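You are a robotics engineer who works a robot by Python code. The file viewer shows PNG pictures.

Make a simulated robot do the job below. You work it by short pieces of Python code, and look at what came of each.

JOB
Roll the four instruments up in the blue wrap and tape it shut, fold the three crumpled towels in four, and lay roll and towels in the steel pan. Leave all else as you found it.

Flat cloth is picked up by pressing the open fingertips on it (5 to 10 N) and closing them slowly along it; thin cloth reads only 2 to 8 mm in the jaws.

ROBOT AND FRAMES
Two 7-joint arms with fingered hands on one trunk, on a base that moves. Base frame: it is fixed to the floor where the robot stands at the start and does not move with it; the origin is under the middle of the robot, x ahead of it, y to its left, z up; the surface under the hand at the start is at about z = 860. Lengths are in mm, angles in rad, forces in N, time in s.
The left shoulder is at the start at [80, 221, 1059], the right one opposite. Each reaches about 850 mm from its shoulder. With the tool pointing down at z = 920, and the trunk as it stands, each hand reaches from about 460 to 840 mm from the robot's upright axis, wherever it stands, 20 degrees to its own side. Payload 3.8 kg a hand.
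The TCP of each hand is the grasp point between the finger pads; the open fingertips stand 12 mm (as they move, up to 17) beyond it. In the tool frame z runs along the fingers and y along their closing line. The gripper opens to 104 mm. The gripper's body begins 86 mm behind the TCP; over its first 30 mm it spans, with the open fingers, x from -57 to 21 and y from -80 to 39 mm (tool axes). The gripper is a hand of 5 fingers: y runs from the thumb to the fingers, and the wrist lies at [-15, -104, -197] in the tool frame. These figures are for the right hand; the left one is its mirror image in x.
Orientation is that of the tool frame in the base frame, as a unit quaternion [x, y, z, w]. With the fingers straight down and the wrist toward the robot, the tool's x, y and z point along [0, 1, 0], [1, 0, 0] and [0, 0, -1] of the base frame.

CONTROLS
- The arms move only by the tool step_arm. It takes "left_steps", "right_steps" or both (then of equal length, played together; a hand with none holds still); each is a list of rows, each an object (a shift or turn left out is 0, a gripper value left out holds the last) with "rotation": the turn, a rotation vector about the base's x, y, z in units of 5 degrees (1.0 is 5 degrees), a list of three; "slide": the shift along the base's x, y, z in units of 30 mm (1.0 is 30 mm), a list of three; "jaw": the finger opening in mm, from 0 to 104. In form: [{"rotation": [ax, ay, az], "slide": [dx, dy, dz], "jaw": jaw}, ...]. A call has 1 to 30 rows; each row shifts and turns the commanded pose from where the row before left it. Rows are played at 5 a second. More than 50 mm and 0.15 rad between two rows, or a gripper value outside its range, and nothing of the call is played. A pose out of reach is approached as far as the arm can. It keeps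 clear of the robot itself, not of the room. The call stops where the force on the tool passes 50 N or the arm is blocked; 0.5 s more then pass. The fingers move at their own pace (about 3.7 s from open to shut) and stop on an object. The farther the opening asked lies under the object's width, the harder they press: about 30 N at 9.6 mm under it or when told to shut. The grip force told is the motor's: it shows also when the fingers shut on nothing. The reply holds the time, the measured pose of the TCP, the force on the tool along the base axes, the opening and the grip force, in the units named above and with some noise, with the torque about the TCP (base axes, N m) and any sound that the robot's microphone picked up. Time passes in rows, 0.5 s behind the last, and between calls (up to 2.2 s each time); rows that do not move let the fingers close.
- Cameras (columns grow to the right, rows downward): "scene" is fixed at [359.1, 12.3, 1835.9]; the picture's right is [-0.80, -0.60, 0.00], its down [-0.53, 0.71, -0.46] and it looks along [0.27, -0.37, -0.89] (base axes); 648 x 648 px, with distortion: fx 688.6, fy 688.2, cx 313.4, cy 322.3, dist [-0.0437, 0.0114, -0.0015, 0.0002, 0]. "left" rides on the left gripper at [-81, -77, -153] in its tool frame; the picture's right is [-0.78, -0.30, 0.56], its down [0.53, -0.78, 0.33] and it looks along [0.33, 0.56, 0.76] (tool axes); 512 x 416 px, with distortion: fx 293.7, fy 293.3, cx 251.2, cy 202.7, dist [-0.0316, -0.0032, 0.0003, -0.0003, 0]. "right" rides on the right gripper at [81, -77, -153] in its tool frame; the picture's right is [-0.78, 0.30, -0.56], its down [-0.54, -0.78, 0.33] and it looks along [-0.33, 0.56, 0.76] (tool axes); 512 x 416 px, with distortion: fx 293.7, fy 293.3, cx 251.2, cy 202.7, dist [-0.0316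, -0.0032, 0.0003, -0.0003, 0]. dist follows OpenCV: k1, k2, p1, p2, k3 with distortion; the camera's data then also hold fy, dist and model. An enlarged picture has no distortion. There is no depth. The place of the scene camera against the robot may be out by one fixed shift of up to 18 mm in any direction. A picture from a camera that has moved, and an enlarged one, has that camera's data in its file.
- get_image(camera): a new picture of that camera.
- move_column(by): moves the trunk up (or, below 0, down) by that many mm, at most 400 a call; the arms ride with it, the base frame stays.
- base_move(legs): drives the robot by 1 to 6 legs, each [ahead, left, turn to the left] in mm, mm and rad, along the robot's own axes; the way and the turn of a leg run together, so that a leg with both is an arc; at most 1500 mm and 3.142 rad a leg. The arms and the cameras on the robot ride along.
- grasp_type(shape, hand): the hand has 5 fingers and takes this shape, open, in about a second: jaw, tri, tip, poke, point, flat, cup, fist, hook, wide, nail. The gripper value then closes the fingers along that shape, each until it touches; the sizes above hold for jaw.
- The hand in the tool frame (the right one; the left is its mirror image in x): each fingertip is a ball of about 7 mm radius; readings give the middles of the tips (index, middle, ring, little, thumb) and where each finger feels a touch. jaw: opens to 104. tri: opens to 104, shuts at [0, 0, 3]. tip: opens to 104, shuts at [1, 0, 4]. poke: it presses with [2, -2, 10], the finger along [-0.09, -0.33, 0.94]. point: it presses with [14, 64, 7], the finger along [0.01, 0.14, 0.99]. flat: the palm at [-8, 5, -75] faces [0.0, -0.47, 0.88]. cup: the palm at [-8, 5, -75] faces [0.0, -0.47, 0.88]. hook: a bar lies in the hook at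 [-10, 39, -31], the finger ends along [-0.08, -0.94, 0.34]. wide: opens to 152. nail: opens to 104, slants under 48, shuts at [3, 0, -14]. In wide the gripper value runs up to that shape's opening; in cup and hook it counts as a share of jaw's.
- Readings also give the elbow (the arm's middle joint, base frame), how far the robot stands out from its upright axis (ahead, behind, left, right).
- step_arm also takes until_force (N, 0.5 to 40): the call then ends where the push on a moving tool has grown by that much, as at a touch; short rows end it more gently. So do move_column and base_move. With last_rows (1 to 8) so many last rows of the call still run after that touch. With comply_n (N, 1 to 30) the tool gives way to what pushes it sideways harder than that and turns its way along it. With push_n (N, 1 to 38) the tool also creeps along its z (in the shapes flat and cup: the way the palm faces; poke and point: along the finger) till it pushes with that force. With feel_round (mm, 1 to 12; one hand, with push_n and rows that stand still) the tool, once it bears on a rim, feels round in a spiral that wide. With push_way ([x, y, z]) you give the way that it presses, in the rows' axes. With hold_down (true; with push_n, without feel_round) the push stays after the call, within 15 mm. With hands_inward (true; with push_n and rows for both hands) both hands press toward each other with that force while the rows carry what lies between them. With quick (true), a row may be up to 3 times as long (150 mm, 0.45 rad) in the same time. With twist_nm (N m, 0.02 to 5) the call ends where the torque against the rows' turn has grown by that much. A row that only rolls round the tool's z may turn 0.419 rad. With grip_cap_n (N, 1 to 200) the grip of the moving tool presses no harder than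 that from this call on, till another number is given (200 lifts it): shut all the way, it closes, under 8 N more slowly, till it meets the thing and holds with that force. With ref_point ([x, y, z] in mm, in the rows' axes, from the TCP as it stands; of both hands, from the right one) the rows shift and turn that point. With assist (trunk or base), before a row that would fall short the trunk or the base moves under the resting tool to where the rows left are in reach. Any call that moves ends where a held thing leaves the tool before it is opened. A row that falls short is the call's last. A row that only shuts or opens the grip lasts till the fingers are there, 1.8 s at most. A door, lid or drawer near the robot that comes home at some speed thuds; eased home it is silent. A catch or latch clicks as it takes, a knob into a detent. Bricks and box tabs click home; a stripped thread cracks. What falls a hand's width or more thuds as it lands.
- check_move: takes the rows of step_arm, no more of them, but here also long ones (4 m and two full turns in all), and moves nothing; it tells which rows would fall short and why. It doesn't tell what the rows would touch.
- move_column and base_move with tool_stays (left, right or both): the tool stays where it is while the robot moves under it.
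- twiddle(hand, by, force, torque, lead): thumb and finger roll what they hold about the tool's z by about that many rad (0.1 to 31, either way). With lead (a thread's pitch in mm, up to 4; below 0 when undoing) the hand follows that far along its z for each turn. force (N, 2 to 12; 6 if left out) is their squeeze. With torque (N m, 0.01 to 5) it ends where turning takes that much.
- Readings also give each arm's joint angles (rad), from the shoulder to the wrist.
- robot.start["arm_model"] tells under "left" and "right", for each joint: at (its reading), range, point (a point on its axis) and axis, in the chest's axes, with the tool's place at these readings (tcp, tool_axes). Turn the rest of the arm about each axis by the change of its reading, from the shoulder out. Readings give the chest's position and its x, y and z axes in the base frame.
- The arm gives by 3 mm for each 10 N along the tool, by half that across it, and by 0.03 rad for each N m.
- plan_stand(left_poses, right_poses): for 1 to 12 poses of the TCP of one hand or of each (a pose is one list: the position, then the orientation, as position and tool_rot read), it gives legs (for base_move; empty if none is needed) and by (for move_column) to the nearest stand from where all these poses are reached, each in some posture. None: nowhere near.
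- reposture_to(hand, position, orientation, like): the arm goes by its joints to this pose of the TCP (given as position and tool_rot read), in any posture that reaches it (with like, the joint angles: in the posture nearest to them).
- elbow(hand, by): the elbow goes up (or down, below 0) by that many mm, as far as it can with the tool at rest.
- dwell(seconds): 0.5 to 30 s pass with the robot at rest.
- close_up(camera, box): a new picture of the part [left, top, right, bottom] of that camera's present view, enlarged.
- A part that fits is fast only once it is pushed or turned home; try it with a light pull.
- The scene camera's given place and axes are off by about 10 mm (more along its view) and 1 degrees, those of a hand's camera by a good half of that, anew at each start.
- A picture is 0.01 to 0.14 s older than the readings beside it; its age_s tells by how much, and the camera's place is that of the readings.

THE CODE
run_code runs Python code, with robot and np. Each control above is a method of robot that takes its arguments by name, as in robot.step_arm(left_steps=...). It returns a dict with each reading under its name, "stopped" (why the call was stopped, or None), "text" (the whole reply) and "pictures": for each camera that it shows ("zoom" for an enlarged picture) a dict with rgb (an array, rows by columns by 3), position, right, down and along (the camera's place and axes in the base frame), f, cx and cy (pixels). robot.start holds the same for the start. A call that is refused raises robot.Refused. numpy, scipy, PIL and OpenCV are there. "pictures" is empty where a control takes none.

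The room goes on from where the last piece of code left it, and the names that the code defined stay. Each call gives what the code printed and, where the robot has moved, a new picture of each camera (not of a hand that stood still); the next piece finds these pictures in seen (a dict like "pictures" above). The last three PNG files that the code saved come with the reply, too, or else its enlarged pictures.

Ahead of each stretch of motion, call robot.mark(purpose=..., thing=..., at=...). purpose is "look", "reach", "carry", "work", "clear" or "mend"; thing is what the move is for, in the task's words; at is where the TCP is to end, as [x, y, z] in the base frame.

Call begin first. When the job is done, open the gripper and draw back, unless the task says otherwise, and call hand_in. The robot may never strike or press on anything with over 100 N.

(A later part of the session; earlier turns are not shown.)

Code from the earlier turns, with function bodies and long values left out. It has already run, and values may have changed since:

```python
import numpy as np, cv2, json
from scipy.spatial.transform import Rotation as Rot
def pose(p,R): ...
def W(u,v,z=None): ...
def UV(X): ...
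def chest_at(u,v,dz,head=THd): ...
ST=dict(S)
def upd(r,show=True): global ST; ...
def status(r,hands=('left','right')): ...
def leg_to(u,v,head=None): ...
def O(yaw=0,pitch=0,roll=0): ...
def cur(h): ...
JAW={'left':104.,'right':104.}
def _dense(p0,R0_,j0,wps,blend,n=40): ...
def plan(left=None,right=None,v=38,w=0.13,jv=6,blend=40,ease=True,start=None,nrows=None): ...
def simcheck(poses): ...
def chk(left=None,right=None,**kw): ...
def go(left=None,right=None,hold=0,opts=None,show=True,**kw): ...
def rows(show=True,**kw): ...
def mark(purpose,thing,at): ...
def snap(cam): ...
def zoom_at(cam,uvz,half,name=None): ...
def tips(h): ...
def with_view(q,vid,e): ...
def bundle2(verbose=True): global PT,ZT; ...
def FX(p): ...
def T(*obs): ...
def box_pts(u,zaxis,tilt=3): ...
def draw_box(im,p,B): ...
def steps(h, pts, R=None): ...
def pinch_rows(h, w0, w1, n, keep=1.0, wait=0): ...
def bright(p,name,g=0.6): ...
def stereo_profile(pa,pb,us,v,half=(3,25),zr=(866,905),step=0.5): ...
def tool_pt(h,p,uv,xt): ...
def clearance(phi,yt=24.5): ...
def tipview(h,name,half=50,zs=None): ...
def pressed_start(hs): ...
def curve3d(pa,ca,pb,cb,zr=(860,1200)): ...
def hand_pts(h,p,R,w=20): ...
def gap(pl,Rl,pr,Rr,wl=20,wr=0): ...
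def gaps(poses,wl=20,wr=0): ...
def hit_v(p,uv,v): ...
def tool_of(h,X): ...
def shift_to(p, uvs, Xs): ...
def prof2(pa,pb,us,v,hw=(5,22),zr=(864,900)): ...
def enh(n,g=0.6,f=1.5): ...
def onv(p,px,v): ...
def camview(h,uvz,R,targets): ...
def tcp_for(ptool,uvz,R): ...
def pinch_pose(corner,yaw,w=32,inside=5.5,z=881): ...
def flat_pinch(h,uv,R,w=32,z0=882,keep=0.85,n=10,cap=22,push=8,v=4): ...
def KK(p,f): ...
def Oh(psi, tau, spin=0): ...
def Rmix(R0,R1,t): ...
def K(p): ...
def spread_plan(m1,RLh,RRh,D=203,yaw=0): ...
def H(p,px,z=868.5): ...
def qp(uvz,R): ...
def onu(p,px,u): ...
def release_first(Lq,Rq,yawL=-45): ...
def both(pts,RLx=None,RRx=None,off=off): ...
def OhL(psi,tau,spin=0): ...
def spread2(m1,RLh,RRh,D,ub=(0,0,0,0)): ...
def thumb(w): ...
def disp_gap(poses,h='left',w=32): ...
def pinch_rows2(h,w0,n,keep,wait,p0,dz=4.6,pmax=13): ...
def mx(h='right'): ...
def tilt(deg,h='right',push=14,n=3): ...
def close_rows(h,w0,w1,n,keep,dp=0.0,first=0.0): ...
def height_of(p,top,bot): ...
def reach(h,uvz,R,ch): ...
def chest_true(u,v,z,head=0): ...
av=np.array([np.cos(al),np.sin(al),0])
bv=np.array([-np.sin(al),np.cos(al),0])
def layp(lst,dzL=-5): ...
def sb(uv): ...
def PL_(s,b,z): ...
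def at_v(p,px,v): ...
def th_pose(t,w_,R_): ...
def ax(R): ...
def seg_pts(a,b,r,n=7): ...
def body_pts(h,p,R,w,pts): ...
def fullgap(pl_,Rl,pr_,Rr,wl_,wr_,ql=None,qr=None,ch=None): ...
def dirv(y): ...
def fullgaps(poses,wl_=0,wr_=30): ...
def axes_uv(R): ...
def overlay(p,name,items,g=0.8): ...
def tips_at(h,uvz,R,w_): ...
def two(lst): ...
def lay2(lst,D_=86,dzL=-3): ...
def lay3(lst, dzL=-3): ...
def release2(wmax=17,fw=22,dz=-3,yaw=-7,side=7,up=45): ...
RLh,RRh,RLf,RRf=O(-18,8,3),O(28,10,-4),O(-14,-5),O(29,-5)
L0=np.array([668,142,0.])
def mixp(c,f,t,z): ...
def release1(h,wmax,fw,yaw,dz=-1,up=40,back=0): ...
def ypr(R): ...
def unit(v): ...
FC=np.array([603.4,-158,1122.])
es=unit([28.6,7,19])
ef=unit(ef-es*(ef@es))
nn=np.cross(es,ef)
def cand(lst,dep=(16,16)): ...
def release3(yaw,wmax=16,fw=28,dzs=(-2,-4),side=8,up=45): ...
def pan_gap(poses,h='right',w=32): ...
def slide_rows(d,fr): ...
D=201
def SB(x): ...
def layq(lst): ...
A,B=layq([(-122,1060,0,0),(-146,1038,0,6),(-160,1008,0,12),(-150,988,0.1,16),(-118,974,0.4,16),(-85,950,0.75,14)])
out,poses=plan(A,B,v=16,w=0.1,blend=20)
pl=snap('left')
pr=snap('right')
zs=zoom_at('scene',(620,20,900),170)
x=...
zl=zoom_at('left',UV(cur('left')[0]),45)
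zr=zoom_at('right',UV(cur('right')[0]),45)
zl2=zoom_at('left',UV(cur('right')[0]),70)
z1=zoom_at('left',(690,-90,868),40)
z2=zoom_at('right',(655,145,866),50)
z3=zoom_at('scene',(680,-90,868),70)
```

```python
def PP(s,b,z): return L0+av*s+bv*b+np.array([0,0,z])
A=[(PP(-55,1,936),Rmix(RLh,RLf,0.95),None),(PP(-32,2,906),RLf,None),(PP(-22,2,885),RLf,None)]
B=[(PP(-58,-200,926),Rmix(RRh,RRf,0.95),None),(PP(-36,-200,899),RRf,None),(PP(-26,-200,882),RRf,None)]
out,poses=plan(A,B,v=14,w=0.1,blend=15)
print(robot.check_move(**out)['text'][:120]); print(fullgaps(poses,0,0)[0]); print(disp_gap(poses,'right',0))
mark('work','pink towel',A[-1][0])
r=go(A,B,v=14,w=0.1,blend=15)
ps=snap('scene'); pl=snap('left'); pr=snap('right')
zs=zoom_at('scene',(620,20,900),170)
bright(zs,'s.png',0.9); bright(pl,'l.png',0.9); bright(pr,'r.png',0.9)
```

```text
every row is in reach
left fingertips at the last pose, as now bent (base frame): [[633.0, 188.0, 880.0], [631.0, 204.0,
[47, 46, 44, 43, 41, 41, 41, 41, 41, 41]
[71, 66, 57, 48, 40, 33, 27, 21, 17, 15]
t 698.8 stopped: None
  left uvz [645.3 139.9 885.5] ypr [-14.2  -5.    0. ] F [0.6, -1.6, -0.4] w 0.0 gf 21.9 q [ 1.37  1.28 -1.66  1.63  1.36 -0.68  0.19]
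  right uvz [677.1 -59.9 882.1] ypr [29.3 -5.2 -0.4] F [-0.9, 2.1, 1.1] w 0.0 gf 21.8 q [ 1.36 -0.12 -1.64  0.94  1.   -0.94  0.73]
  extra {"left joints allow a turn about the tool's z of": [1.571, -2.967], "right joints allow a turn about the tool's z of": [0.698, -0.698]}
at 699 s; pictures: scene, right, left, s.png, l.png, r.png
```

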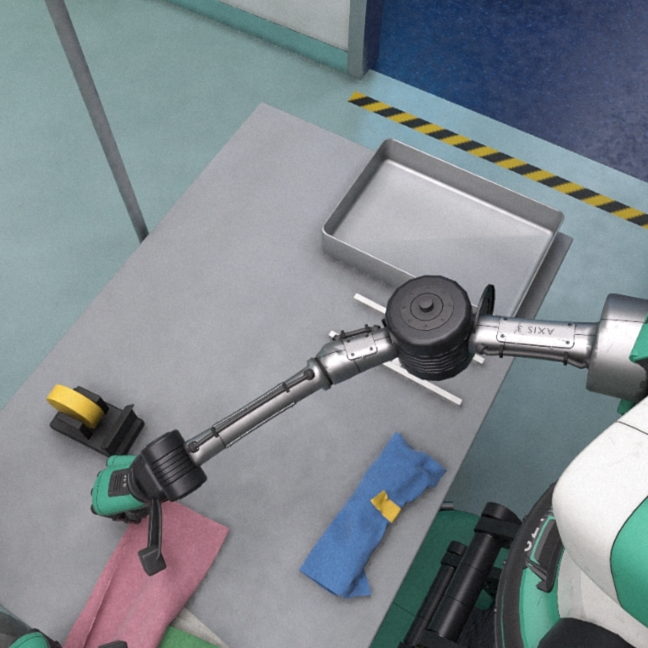

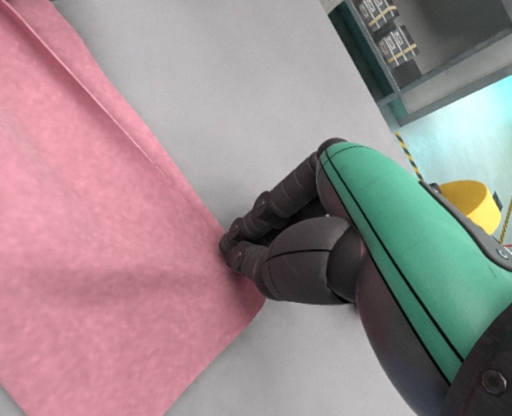

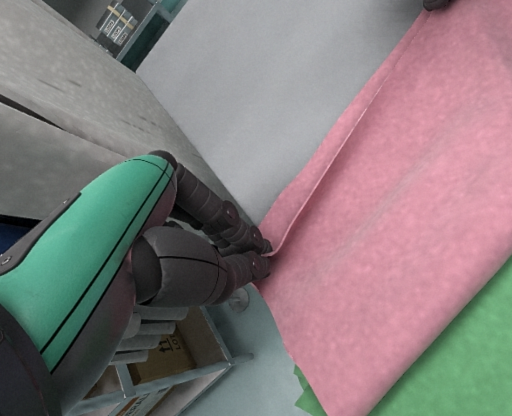

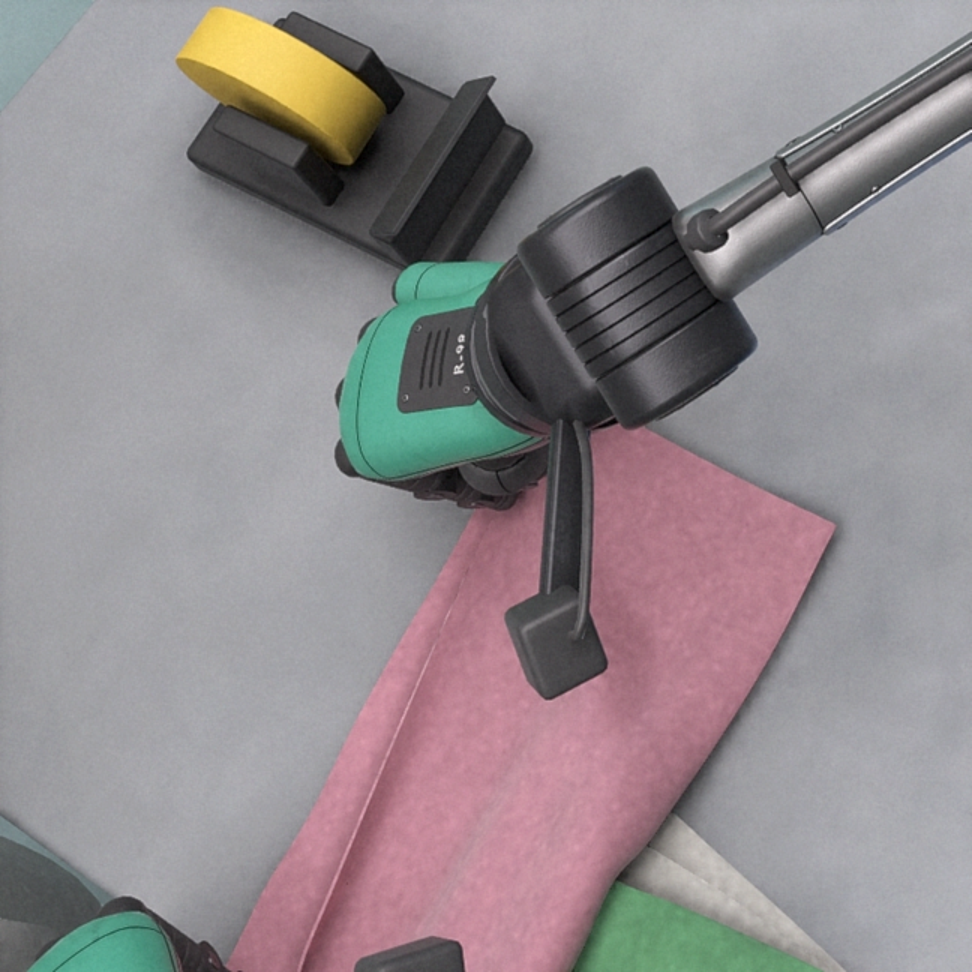

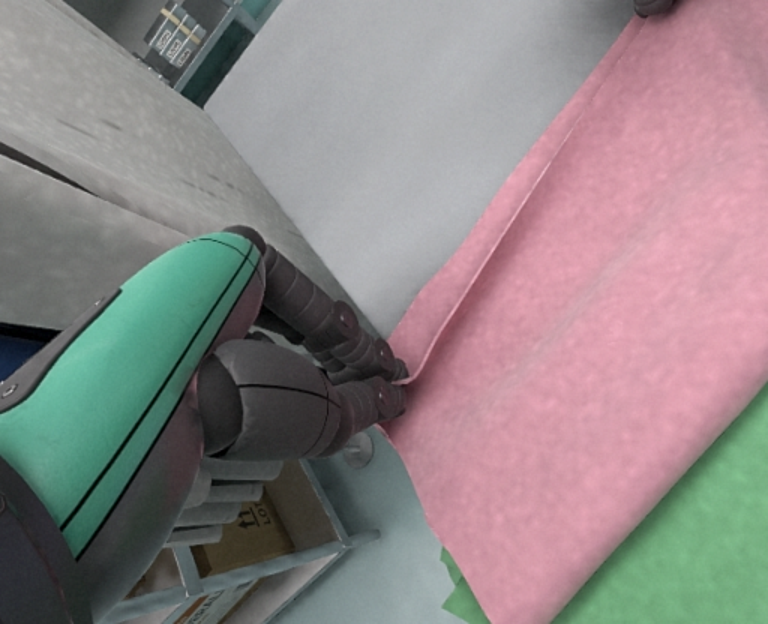

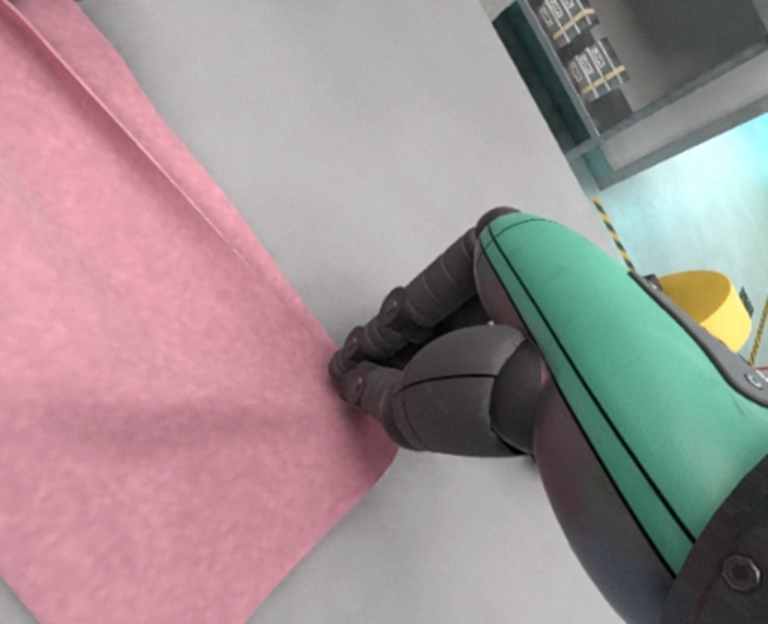

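```python
pL,RLc=cur('left'); pL=UV(pL); pR,RRc=cur('right'); pR=UV(pR)
yL=axes_uv(RLc)[1].copy(); yL[2]=0
p0=pL+av*6+[0,0,-1]
ptsL=[(p0,None),(p0+yL*3+[0,0,-1],7),(p0+yL*6+[0,0,-1],12),(p0+yL*7+[0,0,-1],16)]
e=ptsL[-1][0]
for f,u in [(0.25,0),(0.6,0),(0.9,2),(1.05,10),(1.1,24)]: ptsL.append((e+av*20*f+[0,0,u],None))
q0=pR+av*2
ptsR=[(q0,None),(q0,7),(q0+[0,0,0.5],12),(q0+[0,0,1],15),(q0+[0,1,4],None),(q0+[0,2,10],None),(q0+[-1,4,20],None),(q0+[-4,6,35],None),(q0+[-10,6,55],None)]
print([round(gap(W(*x[0]),RLc,W(*y[0]),RRc,16,15)) for x,y in zip(ptsL,ptsR)])
print(disp_gap({'right':(np.array([W(*x[0]) for x in ptsR]),Rot.from_matrix([RRc]*len(ptsR)))},'right',15))
RS=O(-50,48)
print(tips_at('left',(630,165,880),RS,40).round())
print(reach('left',(640,150,872),RS,1236) if False else '')
st={'left':(W(*ptsL[-1][0]),RLc),'right':(W(*ptsR[-1][0]),RRc)}
A=[((655,160,935),O(-25,10),24),((620,195,935),O(-42,35),34),((606,204,905),RS,40)]
B=[((640,-85,985),O(25,10,0),22),((580,-140,1060),Rmix(O(25,10,0),Oh(20,15,-15),0.55),30),((535,-180,1100),Oh(20,15,-15),36)]
J0=dict(JAW); JAW['left']=16; JAW['right']=15
out,poses=plan(A,B,v=30,w=0.12,start=st,jv=5); JAW.update(J0)
full={'left_steps':steps('left',ptsL)+out['left_steps'],'right_steps':steps('right',ptsR)+out['right_steps']}
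print(len(full['left_steps'])); print(robot.check_move(**full)['text'][:300]); print(fullgaps(poses,30,30)[0])
```

```text
[41, 40, 39, 38, 38, 39, 39, 40, 44]
[13, 13, 13, 13, 14, 15, 17, 20, 24]
[[639. 145. 898.]
 [652. 156. 897.]
 [663. 168. 901.]
 [619. 178. 858.]]

28
every row is in reach
left fingertips at the last pose, as now bent (base frame): [[585.0, 246.0, 904.0], [593.0, 261.0, 901.0], [606.0, 276.0, 905.0], [611.0, 292.0, 914.0], [585.0, 255.0, 899.0]]
right fingertips at the last pose, as now bent (base frame): [[556.0, -133.0, 1106.0], [549.0, -134.0,
[44, 60, 93, 129, 157, 179, 202, 225, 249, 272, 287, 296, 306, 315, 324, 311, 294, 280, 266, 259]
at 701 s; pictures: scene
```

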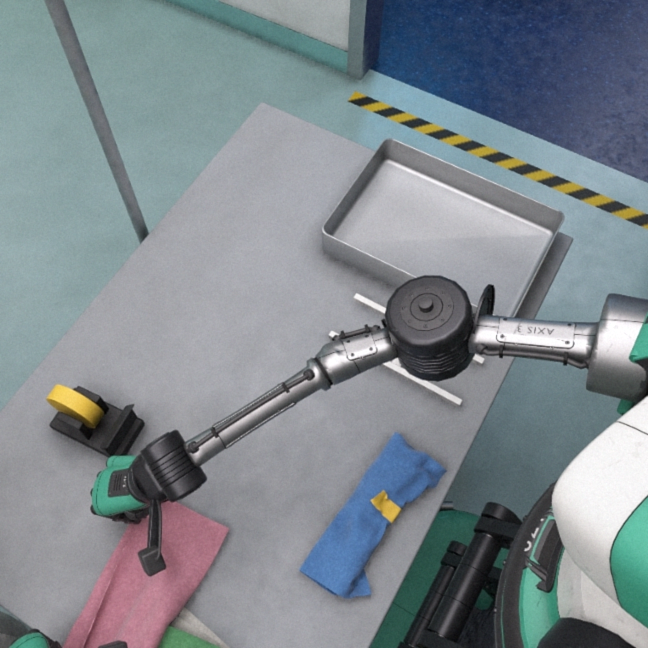

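```python
mark('clear','pink towel',(655,160,935))
k=9+5
r=rows(left_steps=full['left_steps'][:k],right_steps=full['right_steps'][:k])
za=zoom_at('left',(650,145,868),70); zra=zoom_at('right',(650,145,868),70); pla=snap('left'); pra=snap('right')
mark('reach','pink towel',(606,204,905))
r=rows(left_steps=full['left_steps'][k:],right_steps=full['right_steps'][k:])
zb=zoom_at('left',(640,150,868),70); zs=zoom_at('scene',(620,20,900),170)
bright(za,'a.png',0.8); bright(zb,'b.png',0.8); bright(zs,'s.png',0.9)
```

```text
t 704.4 stopped: None
  left uvz [647.9 168.8 933.6] ypr [-27.9  14.6  -0.6] F [0.1, 0.7, -0.5] w 26.5 gf 0.0 q [ 1.26  1.47 -1.56  1.63  2.16 -0.43 -0.8 ]
  right uvz [ 628.4  -96.  1000.4] ypr [16.3 16.3  6.8] F [-0.2, -0.1, -0.8] w 23.4 gf 0.1 q [ 1.45  0.27 -1.61  1.78  0.48 -1.18  1.47]
  extra {"left joints allow a turn about the tool's z of": [2.443, 0.0], "right joints allow a turn about the tool's z of": [2.094, -0.873]}
t 710.1 stopped: None
  left uvz [605.5 205.  904.5] ypr [-49.8  47.6  -0.4] F [1.0, 0.9, -1.3] w 40.2 gf 0.0 q [ 0.17  0.87  0.06  1.    2.41 -1.34 -1.77]
  right uvz [ 535.4 -180.2 1099.2] ypr [-66.   14.4  74.6] F [-0.7, -0.7, -1.4] w 35.1 gf 0.1 q [ 0.74  0.16 -1.44  2.13 -0.92 -2.01  2.39]
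  extra {"left joints allow a turn about the tool's z of": [1.396, -1.396], "right joints allow a turn about the tool's z of": [0.873, -4.014]}
at 710 s; pictures: scene, right, left, a.png, b.png, s.png
```

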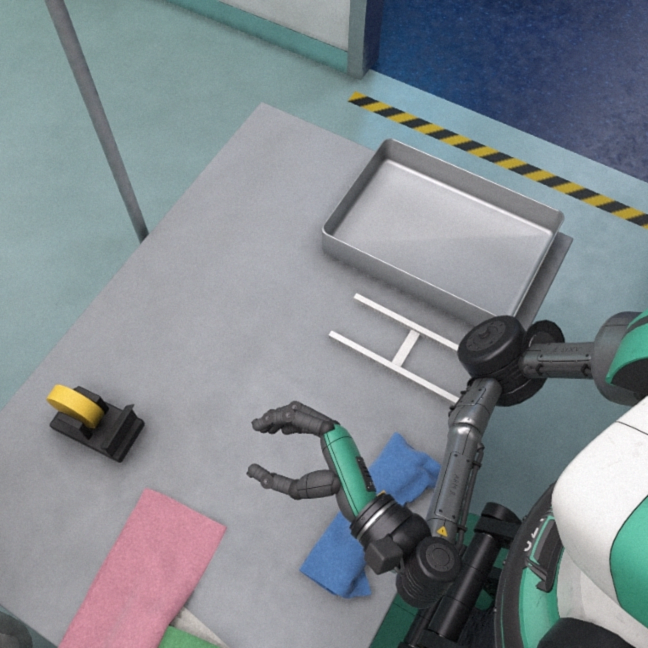

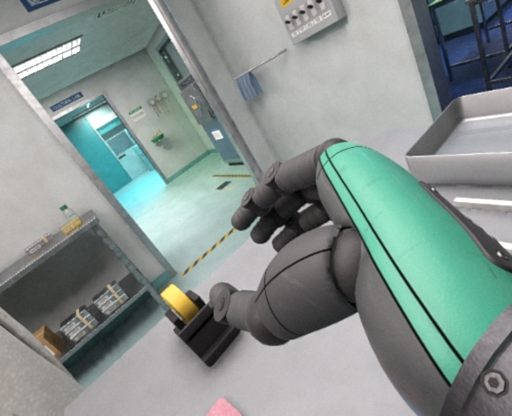

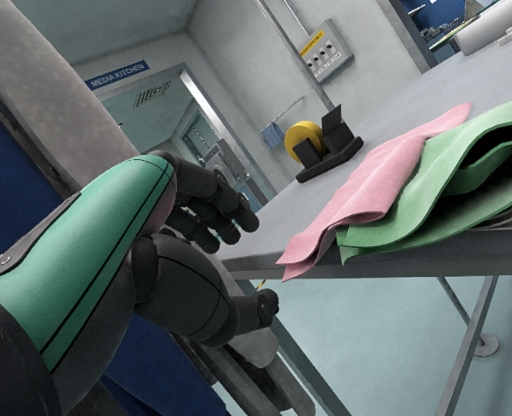

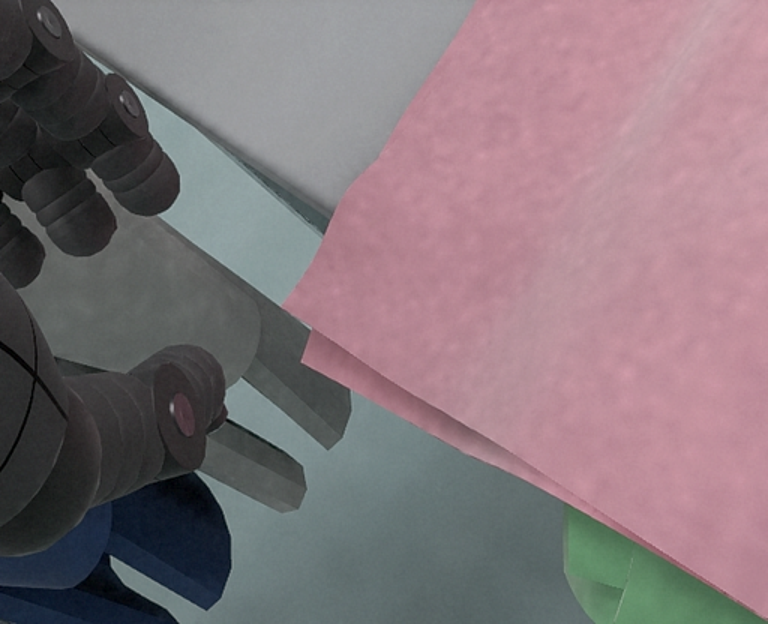

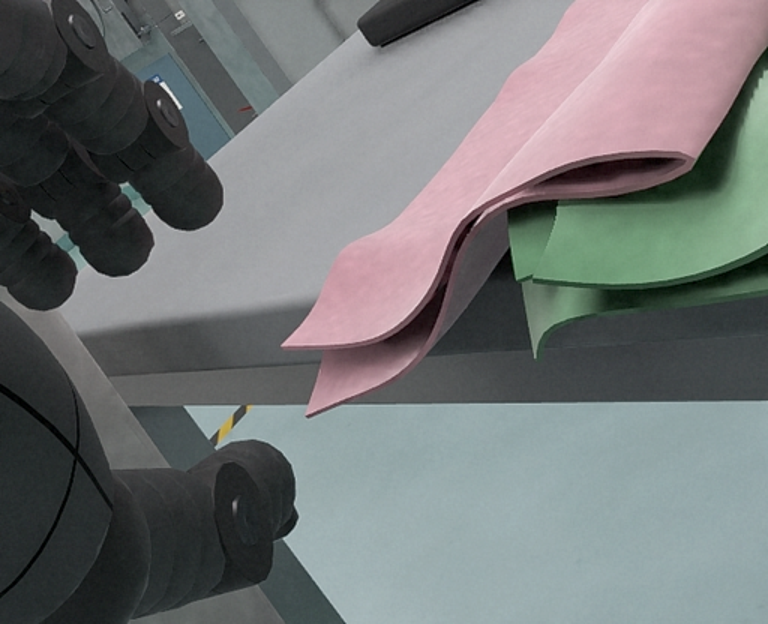

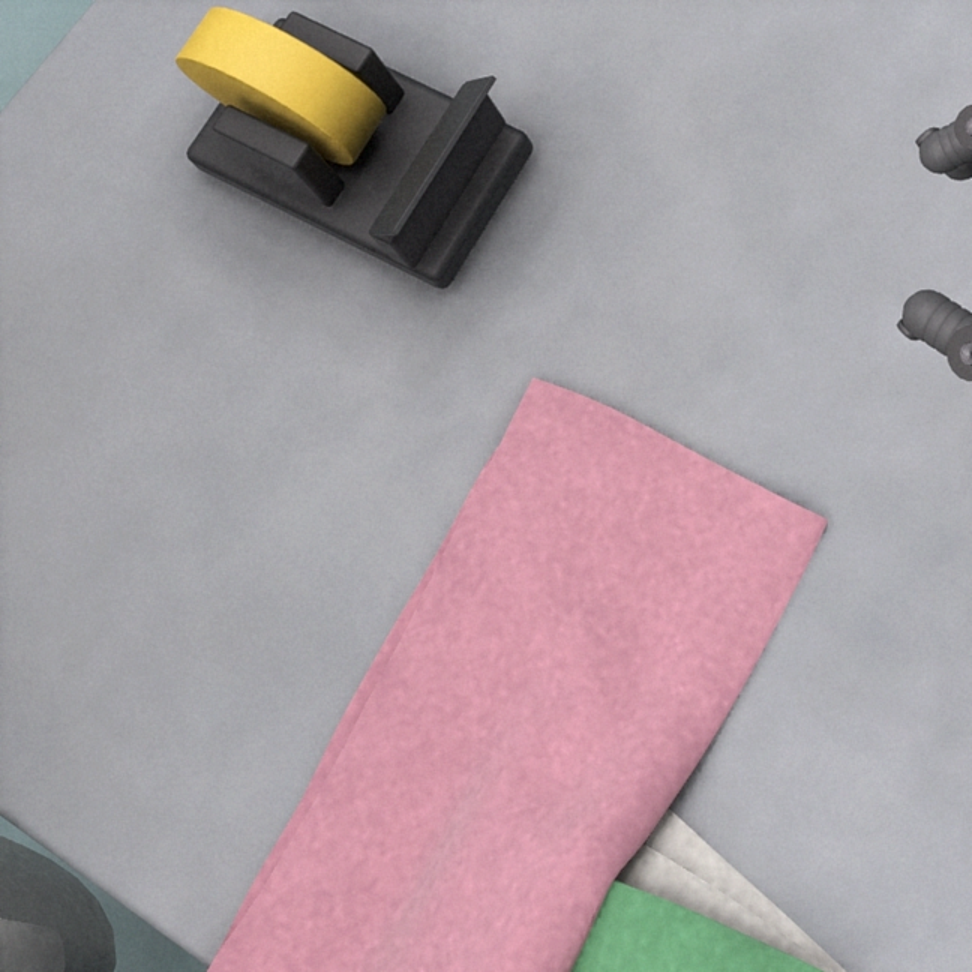

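```python
print('top',T((za,K((281,305))),(zb,K((282,347)))))
print('bot',T((za,K((301,361))),(zb,K((307,416)))))
print('top side',curve3d(zb,[K(p) for p in [(330,348),(385,340),(425,300),(455,235),(500,195)]],za,[K(p) for p in [(281,305),(330,343),(400,390),(460,425),(560,487),(640,540),(765,620)]],zr=(830,940)))
print('bot side',curve3d(zb,[K(p) for p in [(350,400),(400,375),(430,345),(455,260)]],za,[K(p) for p in [(301,361),(400,418),(460,452),(520,478),(570,505),(765,622)]],zr=(830,940)))
print('top far',curve3d(zb,[K(p) for p in [(310,310),(335,258),(385,228),(440,170)]],za,[K(p) for p in [(281,305),(325,240),(345,190),(380,155),(475,0)]],zr=(830,940)))
print('green',T((za,K((565,570))),(zb,K((517,280)))))
print('table edge',H(zb,K((300,307)),866),H(zb,K((100,335)),866),H(za,K((328,225)),866),H(za,K((200,120)),866))
print(UV(zb['position']))
for p in [(533,379),(826,518)]: print(H(zs,K(p),870))
```

```text
top (array([673.9, 159.2, 866.2]), array([0.1, 0.1]))
bot (array([670.1, 167.3, 851. ]), array([0.4, 0.4]))
top side [[655.6 158.3 864.    0.8]
 [636.5 156.3 863.5   1.1]
 [618.  153.9 871.    1.1]
 [599.5 151.8 883.5   1.9]
 [583.5 150.6 889.    0.4]]
bot side [[651.6 164.4 853.5   0.4]
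 [632.2 161.1 857.5   0.4]
 [619.4 158.6 863.    0.9]
 [599.8 155.2 880.    0.1]]
top far [[673.7 146.5 867.5   0.7]
 [673.2 131.5 872.5   0.7]
 [679.4 108.7 866.    0.7]
 [685.   76.5 864.    1.1]]
green (array([582. , 160.9, 877.3]), array([0.7, 0.7]))
table edge [685.  142.1] [825.1 142. ] [678.  136.3] [742.  132.9]
[437.55260194 278.38344156 951.4       ]
[700.4 -98. ]
[ 570.  -113.8]
at 710 s; pictures: none, as the robot has not moved
```

```python
def scoop(Rs,t_end):
    d=dirv(ypr(Rs)[0])
    T0=np.array(t_end,float)
    wp=[(T0+[-32,48,-22],48),(T0+[-14,22,-30],48),(T0+[-2,6,-29],48),(T0+[-1,4,-12],44),(T0+[0,2,-2],38)]
    return [(th_pose(t,w_,Rs)[0],Rs,w_) for t,w_ in wp]
for yw,pt in [(-50,48),(-45,48),(-40,48),(-45,44),(-40,44)]:
    Rs=O(yw,pt); A=scoop(Rs,(656,146,869))
    out,poses=plan(A+[(th_pose(np.array([656,146,869.]),0,Rs)[0],Rs,0)],None,v=20,jv=5.5,blend=10)
    print(yw,pt,A[2][0].round(),robot.check_move(**out)['text'].split('\nleft fingertips')[0][:400])
print(ST.get('chest'))
```

```text
-50 48 [666. 138. 865.] every row is in reach
-45 48 [667. 139. 865.] every row is in reach
-40 48 [668. 140. 865.] every row is in reach
-45 44 [668. 138. 864.] every row is in reach
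-40 44 [669. 139. 864.] every row is in reach
None
at 710 s; pictures: scene
```

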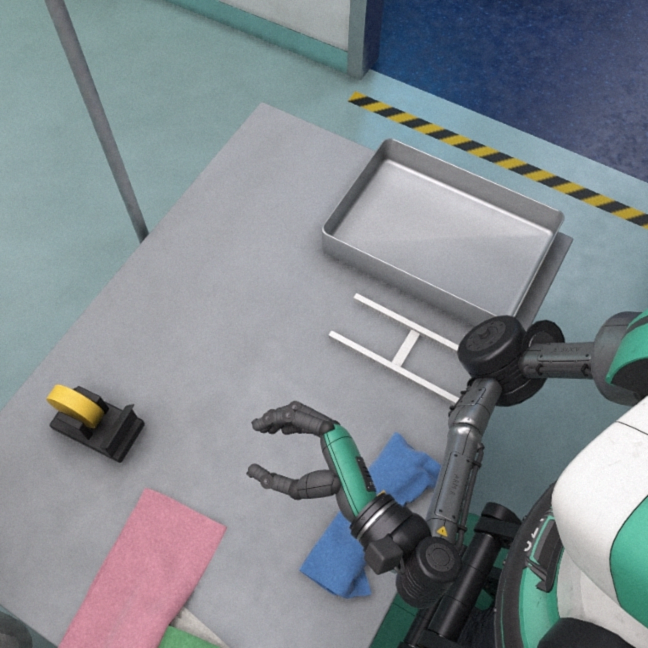

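```python
Rs=O(-50,48); TE=np.array([656,146,869.])
A=scoop(Rs,TE)
out,poses=plan(A,None,v=16,jv=5.5,blend=10)
stp=out['left_steps']
# closing rows, thumb kept in place
p=A[-1][0]; cl=[]
for t,w_ in [((0,1,-1),32.5),((0,0,0),27),((0,0,0),21.5),((0,0,0),16),((0,0,0),10.5),((0,0,0),5),((0,0,0),0)]:
    q=th_pose(TE+t,max(w_,2),Rs)[0]; cl.append({'slide':[float(x) for x in (W(*q)-W(*p))/30],'jaw':float(w_)}); p=q
allr=stp+cl+[{},{},{}]; print(len(allr))
mark('reach','pink towel',p)
r=rows(left_steps=allr); print(r.get('left_touch'))
zb=zoom_at('left',(655,146,872),50); bright(zb,'b.png',0.8)
```

```text
20
t 714.5 stopped: None
  left uvz [658.3 144.2 878.2] ypr [-49.6  48.3   0.1] F [1.3, 0.6, -1.4] w 3.9 gf 22.0 q [ 0.33  0.72 -0.04  0.94  2.28 -1.24 -1.79]
  extra {'left_mean force': [1.07, 0.53, -1.26], 'right_mean force': [-0.69, -0.51, -1.43], "left joints allow a turn about the tool's z of": [0.698, -1.396]}
None
at 715 s; pictures: scene, left, b.png
```

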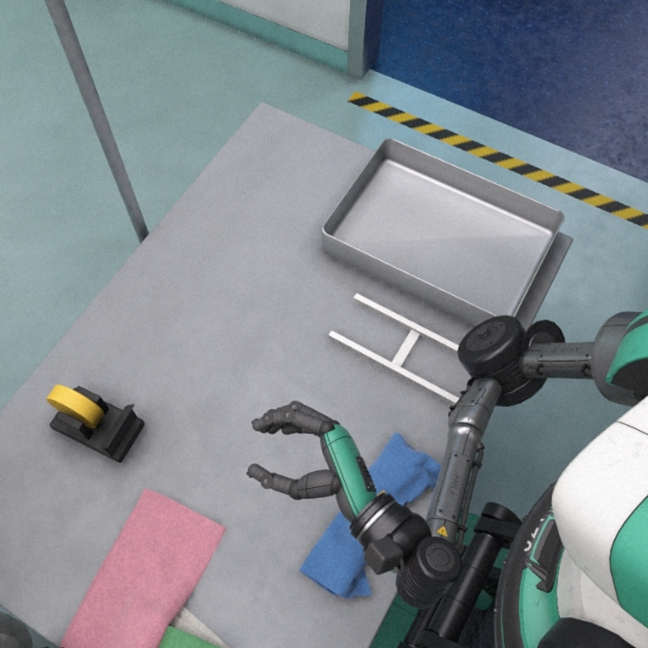

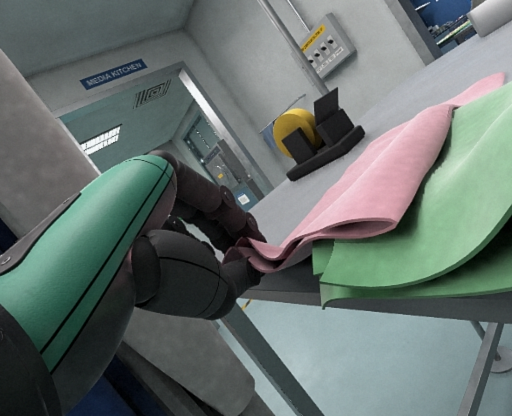

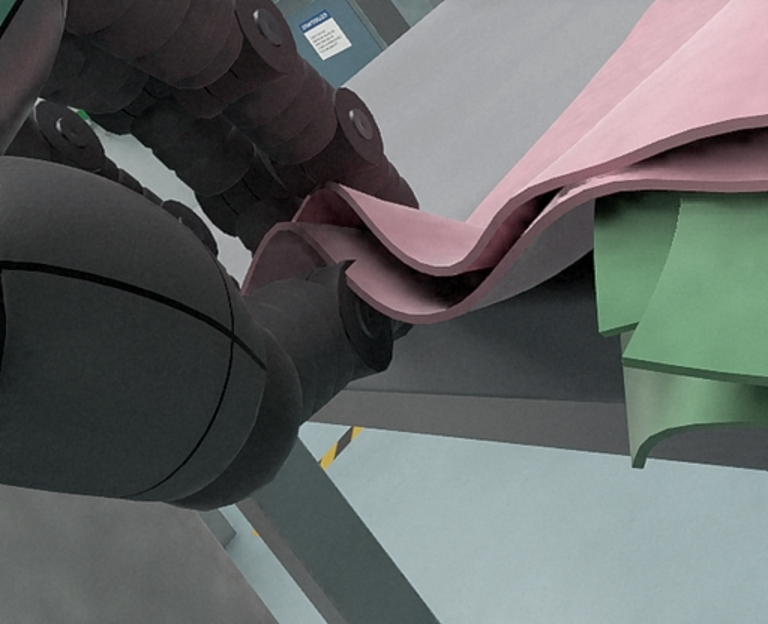

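```python
A=[((660,140,925),O(-46,42,2),None),((664,105,1010),O(-30,28,12),None),((665,25,1100),O(-5,16,28),None),((660,-110,1152),O(22,10,44),None)]
out,poses=plan(A,None,v=[18,28,34,34],w=0.11,blend=40)
txt=robot.check_move(**out)['text'].split('\nleft fingertips')[0]; print(len(out['left_steps']),txt[:500])
P_,Rs_=poses['left']; print([fullgap(P_[i],Rs_[i].as_matrix(),*cur('right'),0,36)[0] for i in range(len(P_))])
if 'every row' in txt:
    mark('carry','pink towel',A[-1][0])
    r=go(A,None,v=[18,28,34,34],w=0.11,blend=40,hold=2)
    zs=zoom_at('scene',(630,-130,1060),150); zl=snap('left'); zr=snap('right')
    bright(zs,'s.png',0.9); bright(zl,'l.png',0.9); bright(zr,'r.png',0.9)
```

```text
20 every row is in reach
[253, 259, 271, 282, 297, 272, 239, 208, 176, 145, 116, 91, 72, 58, 54, 46, 45, 57, 77, 82, -22]
t 720.2 stopped: None
  left uvz [ 659.8 -109.9 1151.8] ypr [22.   9.8 43.8] F [-0.4, 0.5, -0.1] w 3.5 gf 22.1 q [ 2.04  0.16 -1.92  1.44  1.12 -2.01  1.22]
  extra {'left_mean force': [-0.39, 0.62, -0.42], 'right_mean force': [-0.74, -0.51, -1.36], "left joints allow a turn about the tool's z of": [2.269, -0.698]}
at 720 s; pictures: scene, left, s.png, l.png, r.png
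```

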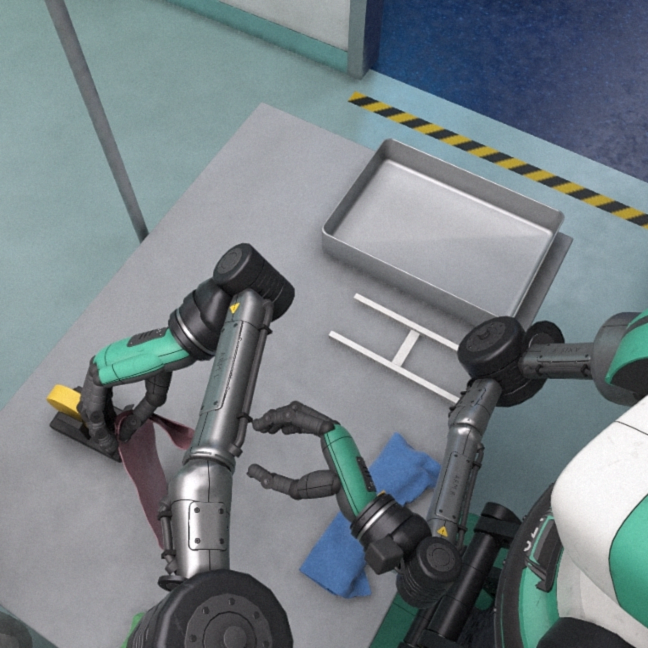

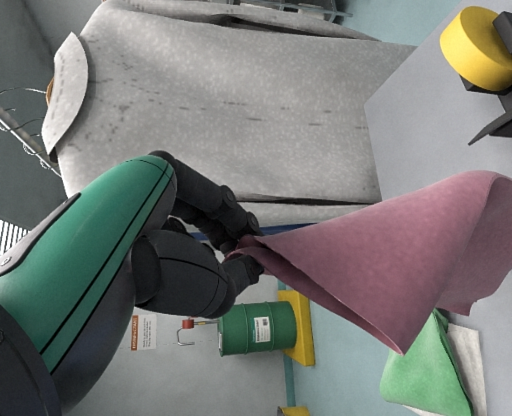

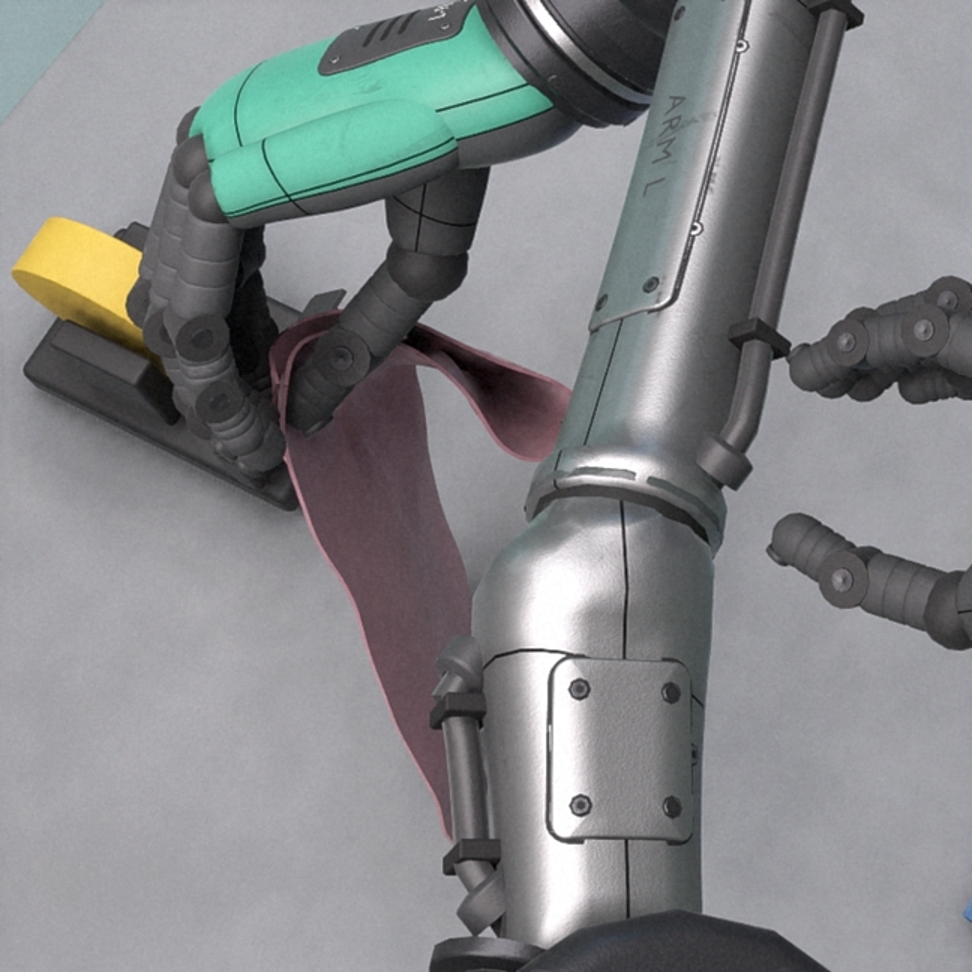

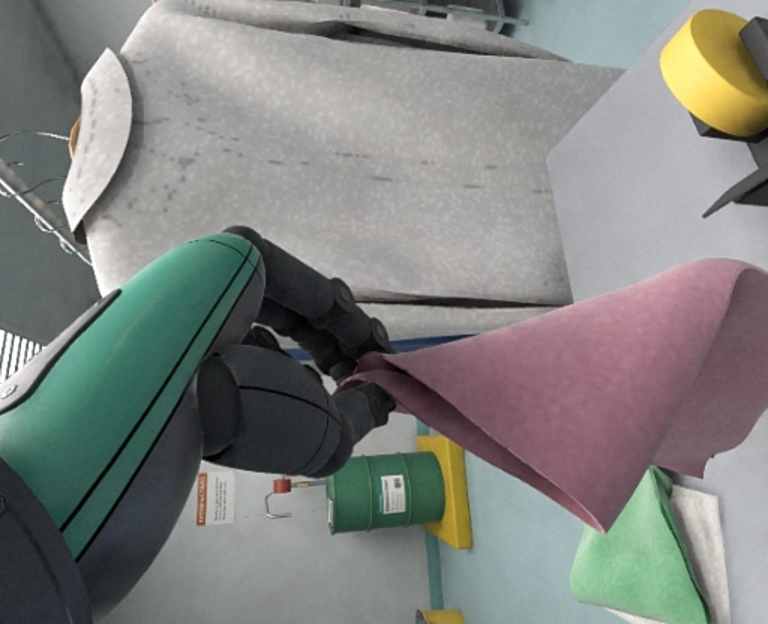

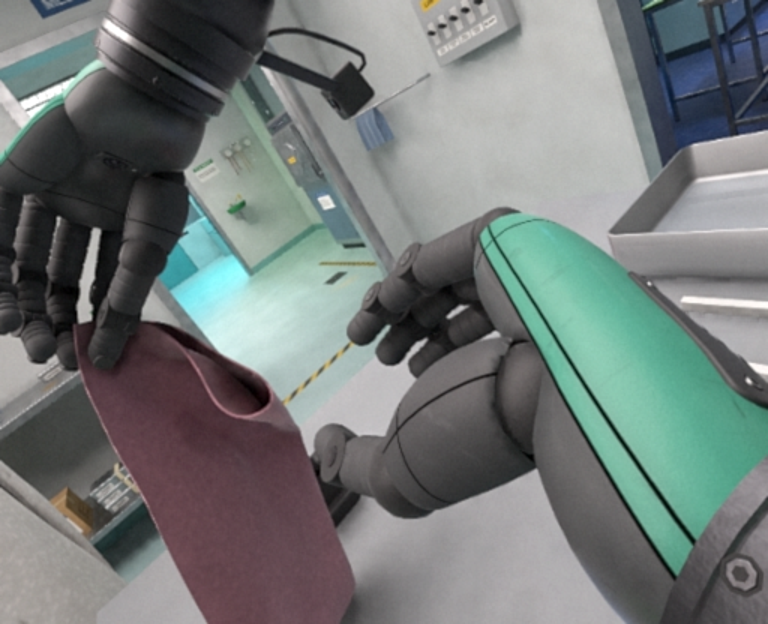

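```python
x=T((zl,K((604,530))),(zr,K((258,414)))); print(x)
c=x[0]+[10,0,-10]
z1=zoom_at('left',c,60); z2=zoom_at('right',c,60); z3=zoom_at('scene',c,70)
bright(z1,'l.png',0.7); bright(z2,'r.png',0.7); bright(z3,'s.png',0.8)
print(UV(z1['position']),UV(z2['position']))
```

```text
(array([ 605.3, -146.6, 1084.9]), array([4.2, 4.2]))
[ 642.49040913 -294.43629901 1192.1       ] [ 377.95174628 -137.42462474 1195.7       ]
at 723 s; pictures: l.png, r.png, s.png
```

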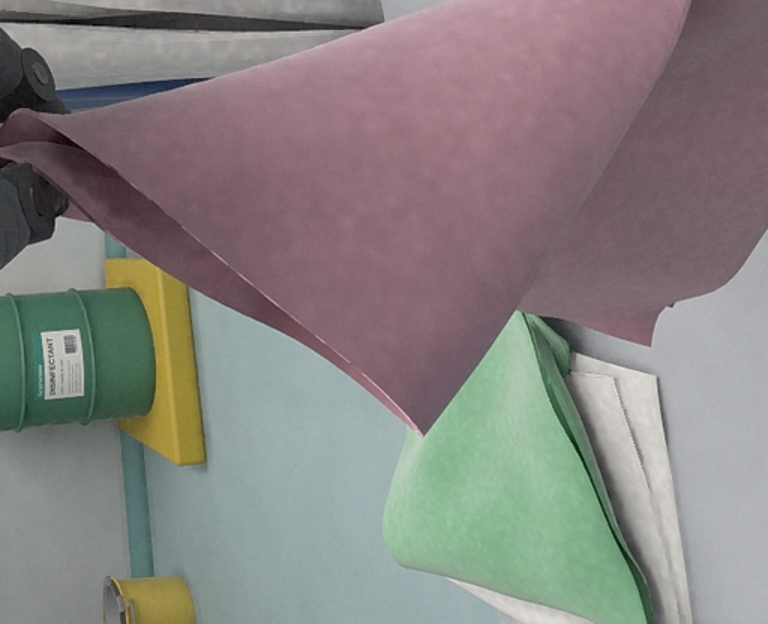

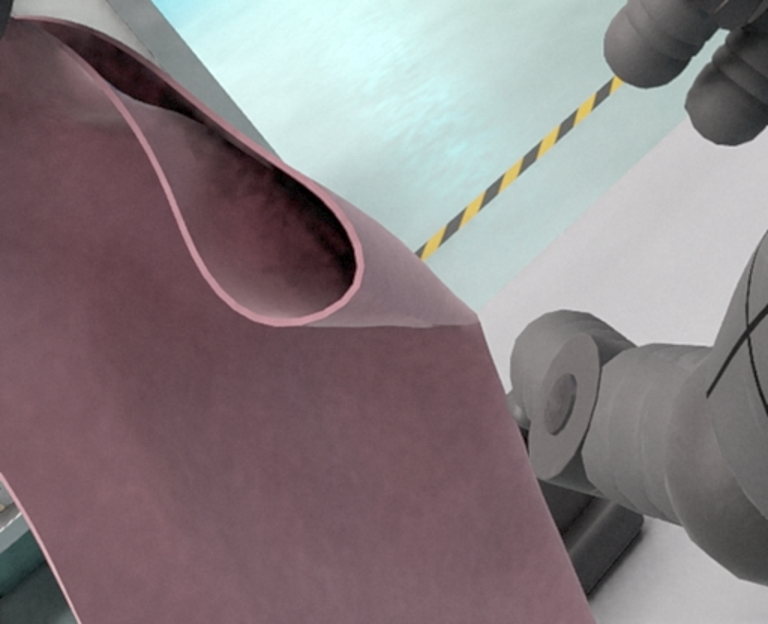

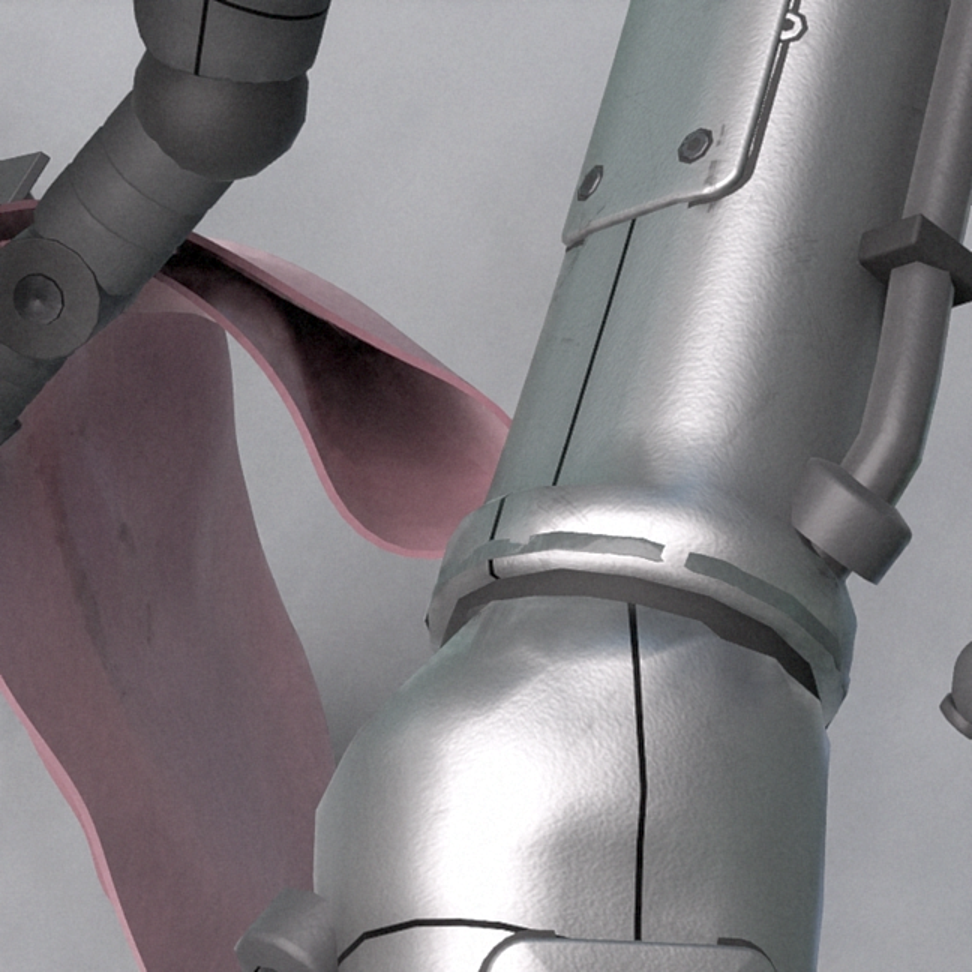

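```python
outer_l=[(50,120),(150,205),(250,285),(340,355),(423,433)]
inner_l=[(20,150),(60,200),(130,255),(200,300),(280,330),(350,380),(423,433)]
outer_r=[(60,20),(130,45),(200,105),(280,165),(340,210),(360,265),(335,305),(280,322)]
inner_r=[(50,30),(110,85),(150,150),(185,235),(220,295),(280,322),(335,305)]
print('outer',curve3d(z2,[K(p) for p in outer_r],z1,[K(p) for p in outer_l],zr=(1040,1180)))
print('inner',curve3d(z2,[K(p) for p in inner_r],z1,[K(p) for p in inner_l],zr=(1040,1180)))
inner_s=[(160,272),(225,325),(280,385),(320,470),(355,525),(400,552),(440,553)]
outer_s=[(190,240),(290,295),(380,345),(460,390),(510,425)]
print('inner s',curve3d(z3,[K(p) for p in inner_s],z2,[K(p) for p in inner_r],zr=(1040,1180)))
print('outer s',curve3d(z3,[K(p) for p in outer_s],z2,[K(p) for p in outer_r],zr=(1040,1180)))
print('kink',T((z2,K((478,322))),(z1,K((690,10)))))
print('fold',curve3d(z1,[K(p) for p in [(423,433),(470,380),(520,310),(580,195),(650,80)]],z2,[K(p) for p in [(280,324),(350,327),(430,328),(478,322)]],zr=(1000,1180)))
print(FC,es,ef,nn)
```

```text
outer [[ 666.8 -134.9 1149.     4.4]
 [ 652.4 -142.  1139.     2.1]
 [ 638.3 -144.6 1124.     2.9]
 [ 624.5 -148.4 1108.5    2.2]
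 [ 613.9 -151.1 1097.5    1.3]
 [ 607.5 -147.4 1089.     0.4]
 [ 607.9 -139.5 1086.     0.6]
 [ 614.2 -130.2 1088.     0.6]]
inner [[ 652.9 -132.8 1150.5    4.5]
 [ 639.6 -134.7 1137.5    0.8]
 [ 632.6 -132.6 1124.5    2.8]
 [ 624.9 -127.6 1109.5    0.9]
 [ 619.1 -125.4 1098.     1.2]
 [ 611.9 -130.3 1089.     0.9]
 [ 606.8 -139.5 1086.5    0.6]]
inner s [[ 644.2 -134.7 1152.5    6.4]
 [ 634.  -134.1 1148.     0.3]
 [ 628.7 -133.9 1132.     0.1]
 [ 622.6 -129.6 1116.     0.1]
 [ 616.9 -127.2 1107.     0.1]
 [ 616.  -130.3 1087.     0.2]
 [ 601.8 -128.8 1115.     0.2]]
outer s [[ 648.6 -142.7 1140.     2.4]
 [ 631.1 -142.9 1143.     2.5]
 [ 615.3 -142.9 1146.     2.3]
 [ 601.6 -142.9 1148.5    2. ]
 [ 594.9 -143.4 1143.     0. ]]
kink (array([ 686.5, -163.7, 1016.7]), array([3.1, 3.1]))
fold [[ 602.3 -141.4 1081.     0.8]
 [ 612.  -145.4 1071.     1.1]
 [ 625.1 -150.2 1060.     0.6]
 [ 647.3 -155.3 1044.     0.4]
 [ 670.6 -162.1 1026.     5.9]]
[ 603.4 -158.  1122. ] [0.8161574  0.1997588  0.54220247] [ 0.57730935 -0.32170699 -0.75047887] [ 0.02451556  0.92552744 -0.37788616]
at 723 s; pictures: none, as the robot has not moved
```

```python
FC=np.array([606,-140,1085.]); es=unit(np.array([34,1,45.])); ef=unit(np.array([43,-10,-39.])); nn=unit(np.cross(es,ef)); nn*=np.sign(nn[1]); print(nn,es@ef)
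print(fullgap(*cur('left'),*cur('right'),3,36)[:3])
cand([(0,10,-8),(-5,10,-8),(5,10,-10),(0,15,-10),(0,5,-10),(8,12,-15),(4,17,-23)],dep=(12,15))
```

```text
[ 0.12420529  0.98548286 -0.11574362] -0.09118592404642578
(83, np.float64(0.08), np.float64(0.34))
(0, 10, -8) ymis 9 z out 8 z from fold 29 (58, np.float64(0.08), np.float64(0.08)) every row is in reach
(-5, 10, -8) ymis 4 z out 3 z from fold 28 (58, np.float64(0.08), np.float64(0.0)) right hand would fall short: row 5, 6 (row 5: the arm would meet the robot's body; short by 7.0 mm and 0.052 rad; no cle
(5, 10, -10) ymis 14 z out 13 z from fold 29 (57, np.float64(0.08), np.float64(0.16)) every row is in reach
(0, 15, -10) ymis 10 z out 9 z from fold 23 (57, np.float64(0.08), np.float64(0.06)) every row is in reach
(0, 5, -10) ymis 9 z out 8 z from fold 34 (57, np.float64(0.08), np.float64(0.1)) every row is in reach
(8, 12, -15) ymis 20 z out 16 z from fold 27 (54, np.float64(0.08), np.float64(0.22)) every row is in reach
(4, 17, -23) ymis 23 z out 13 z from fold 21 (48, np.float64(0.08), np.float64(0.2)) every row is in reach
at 724 s; pictures: scene
```

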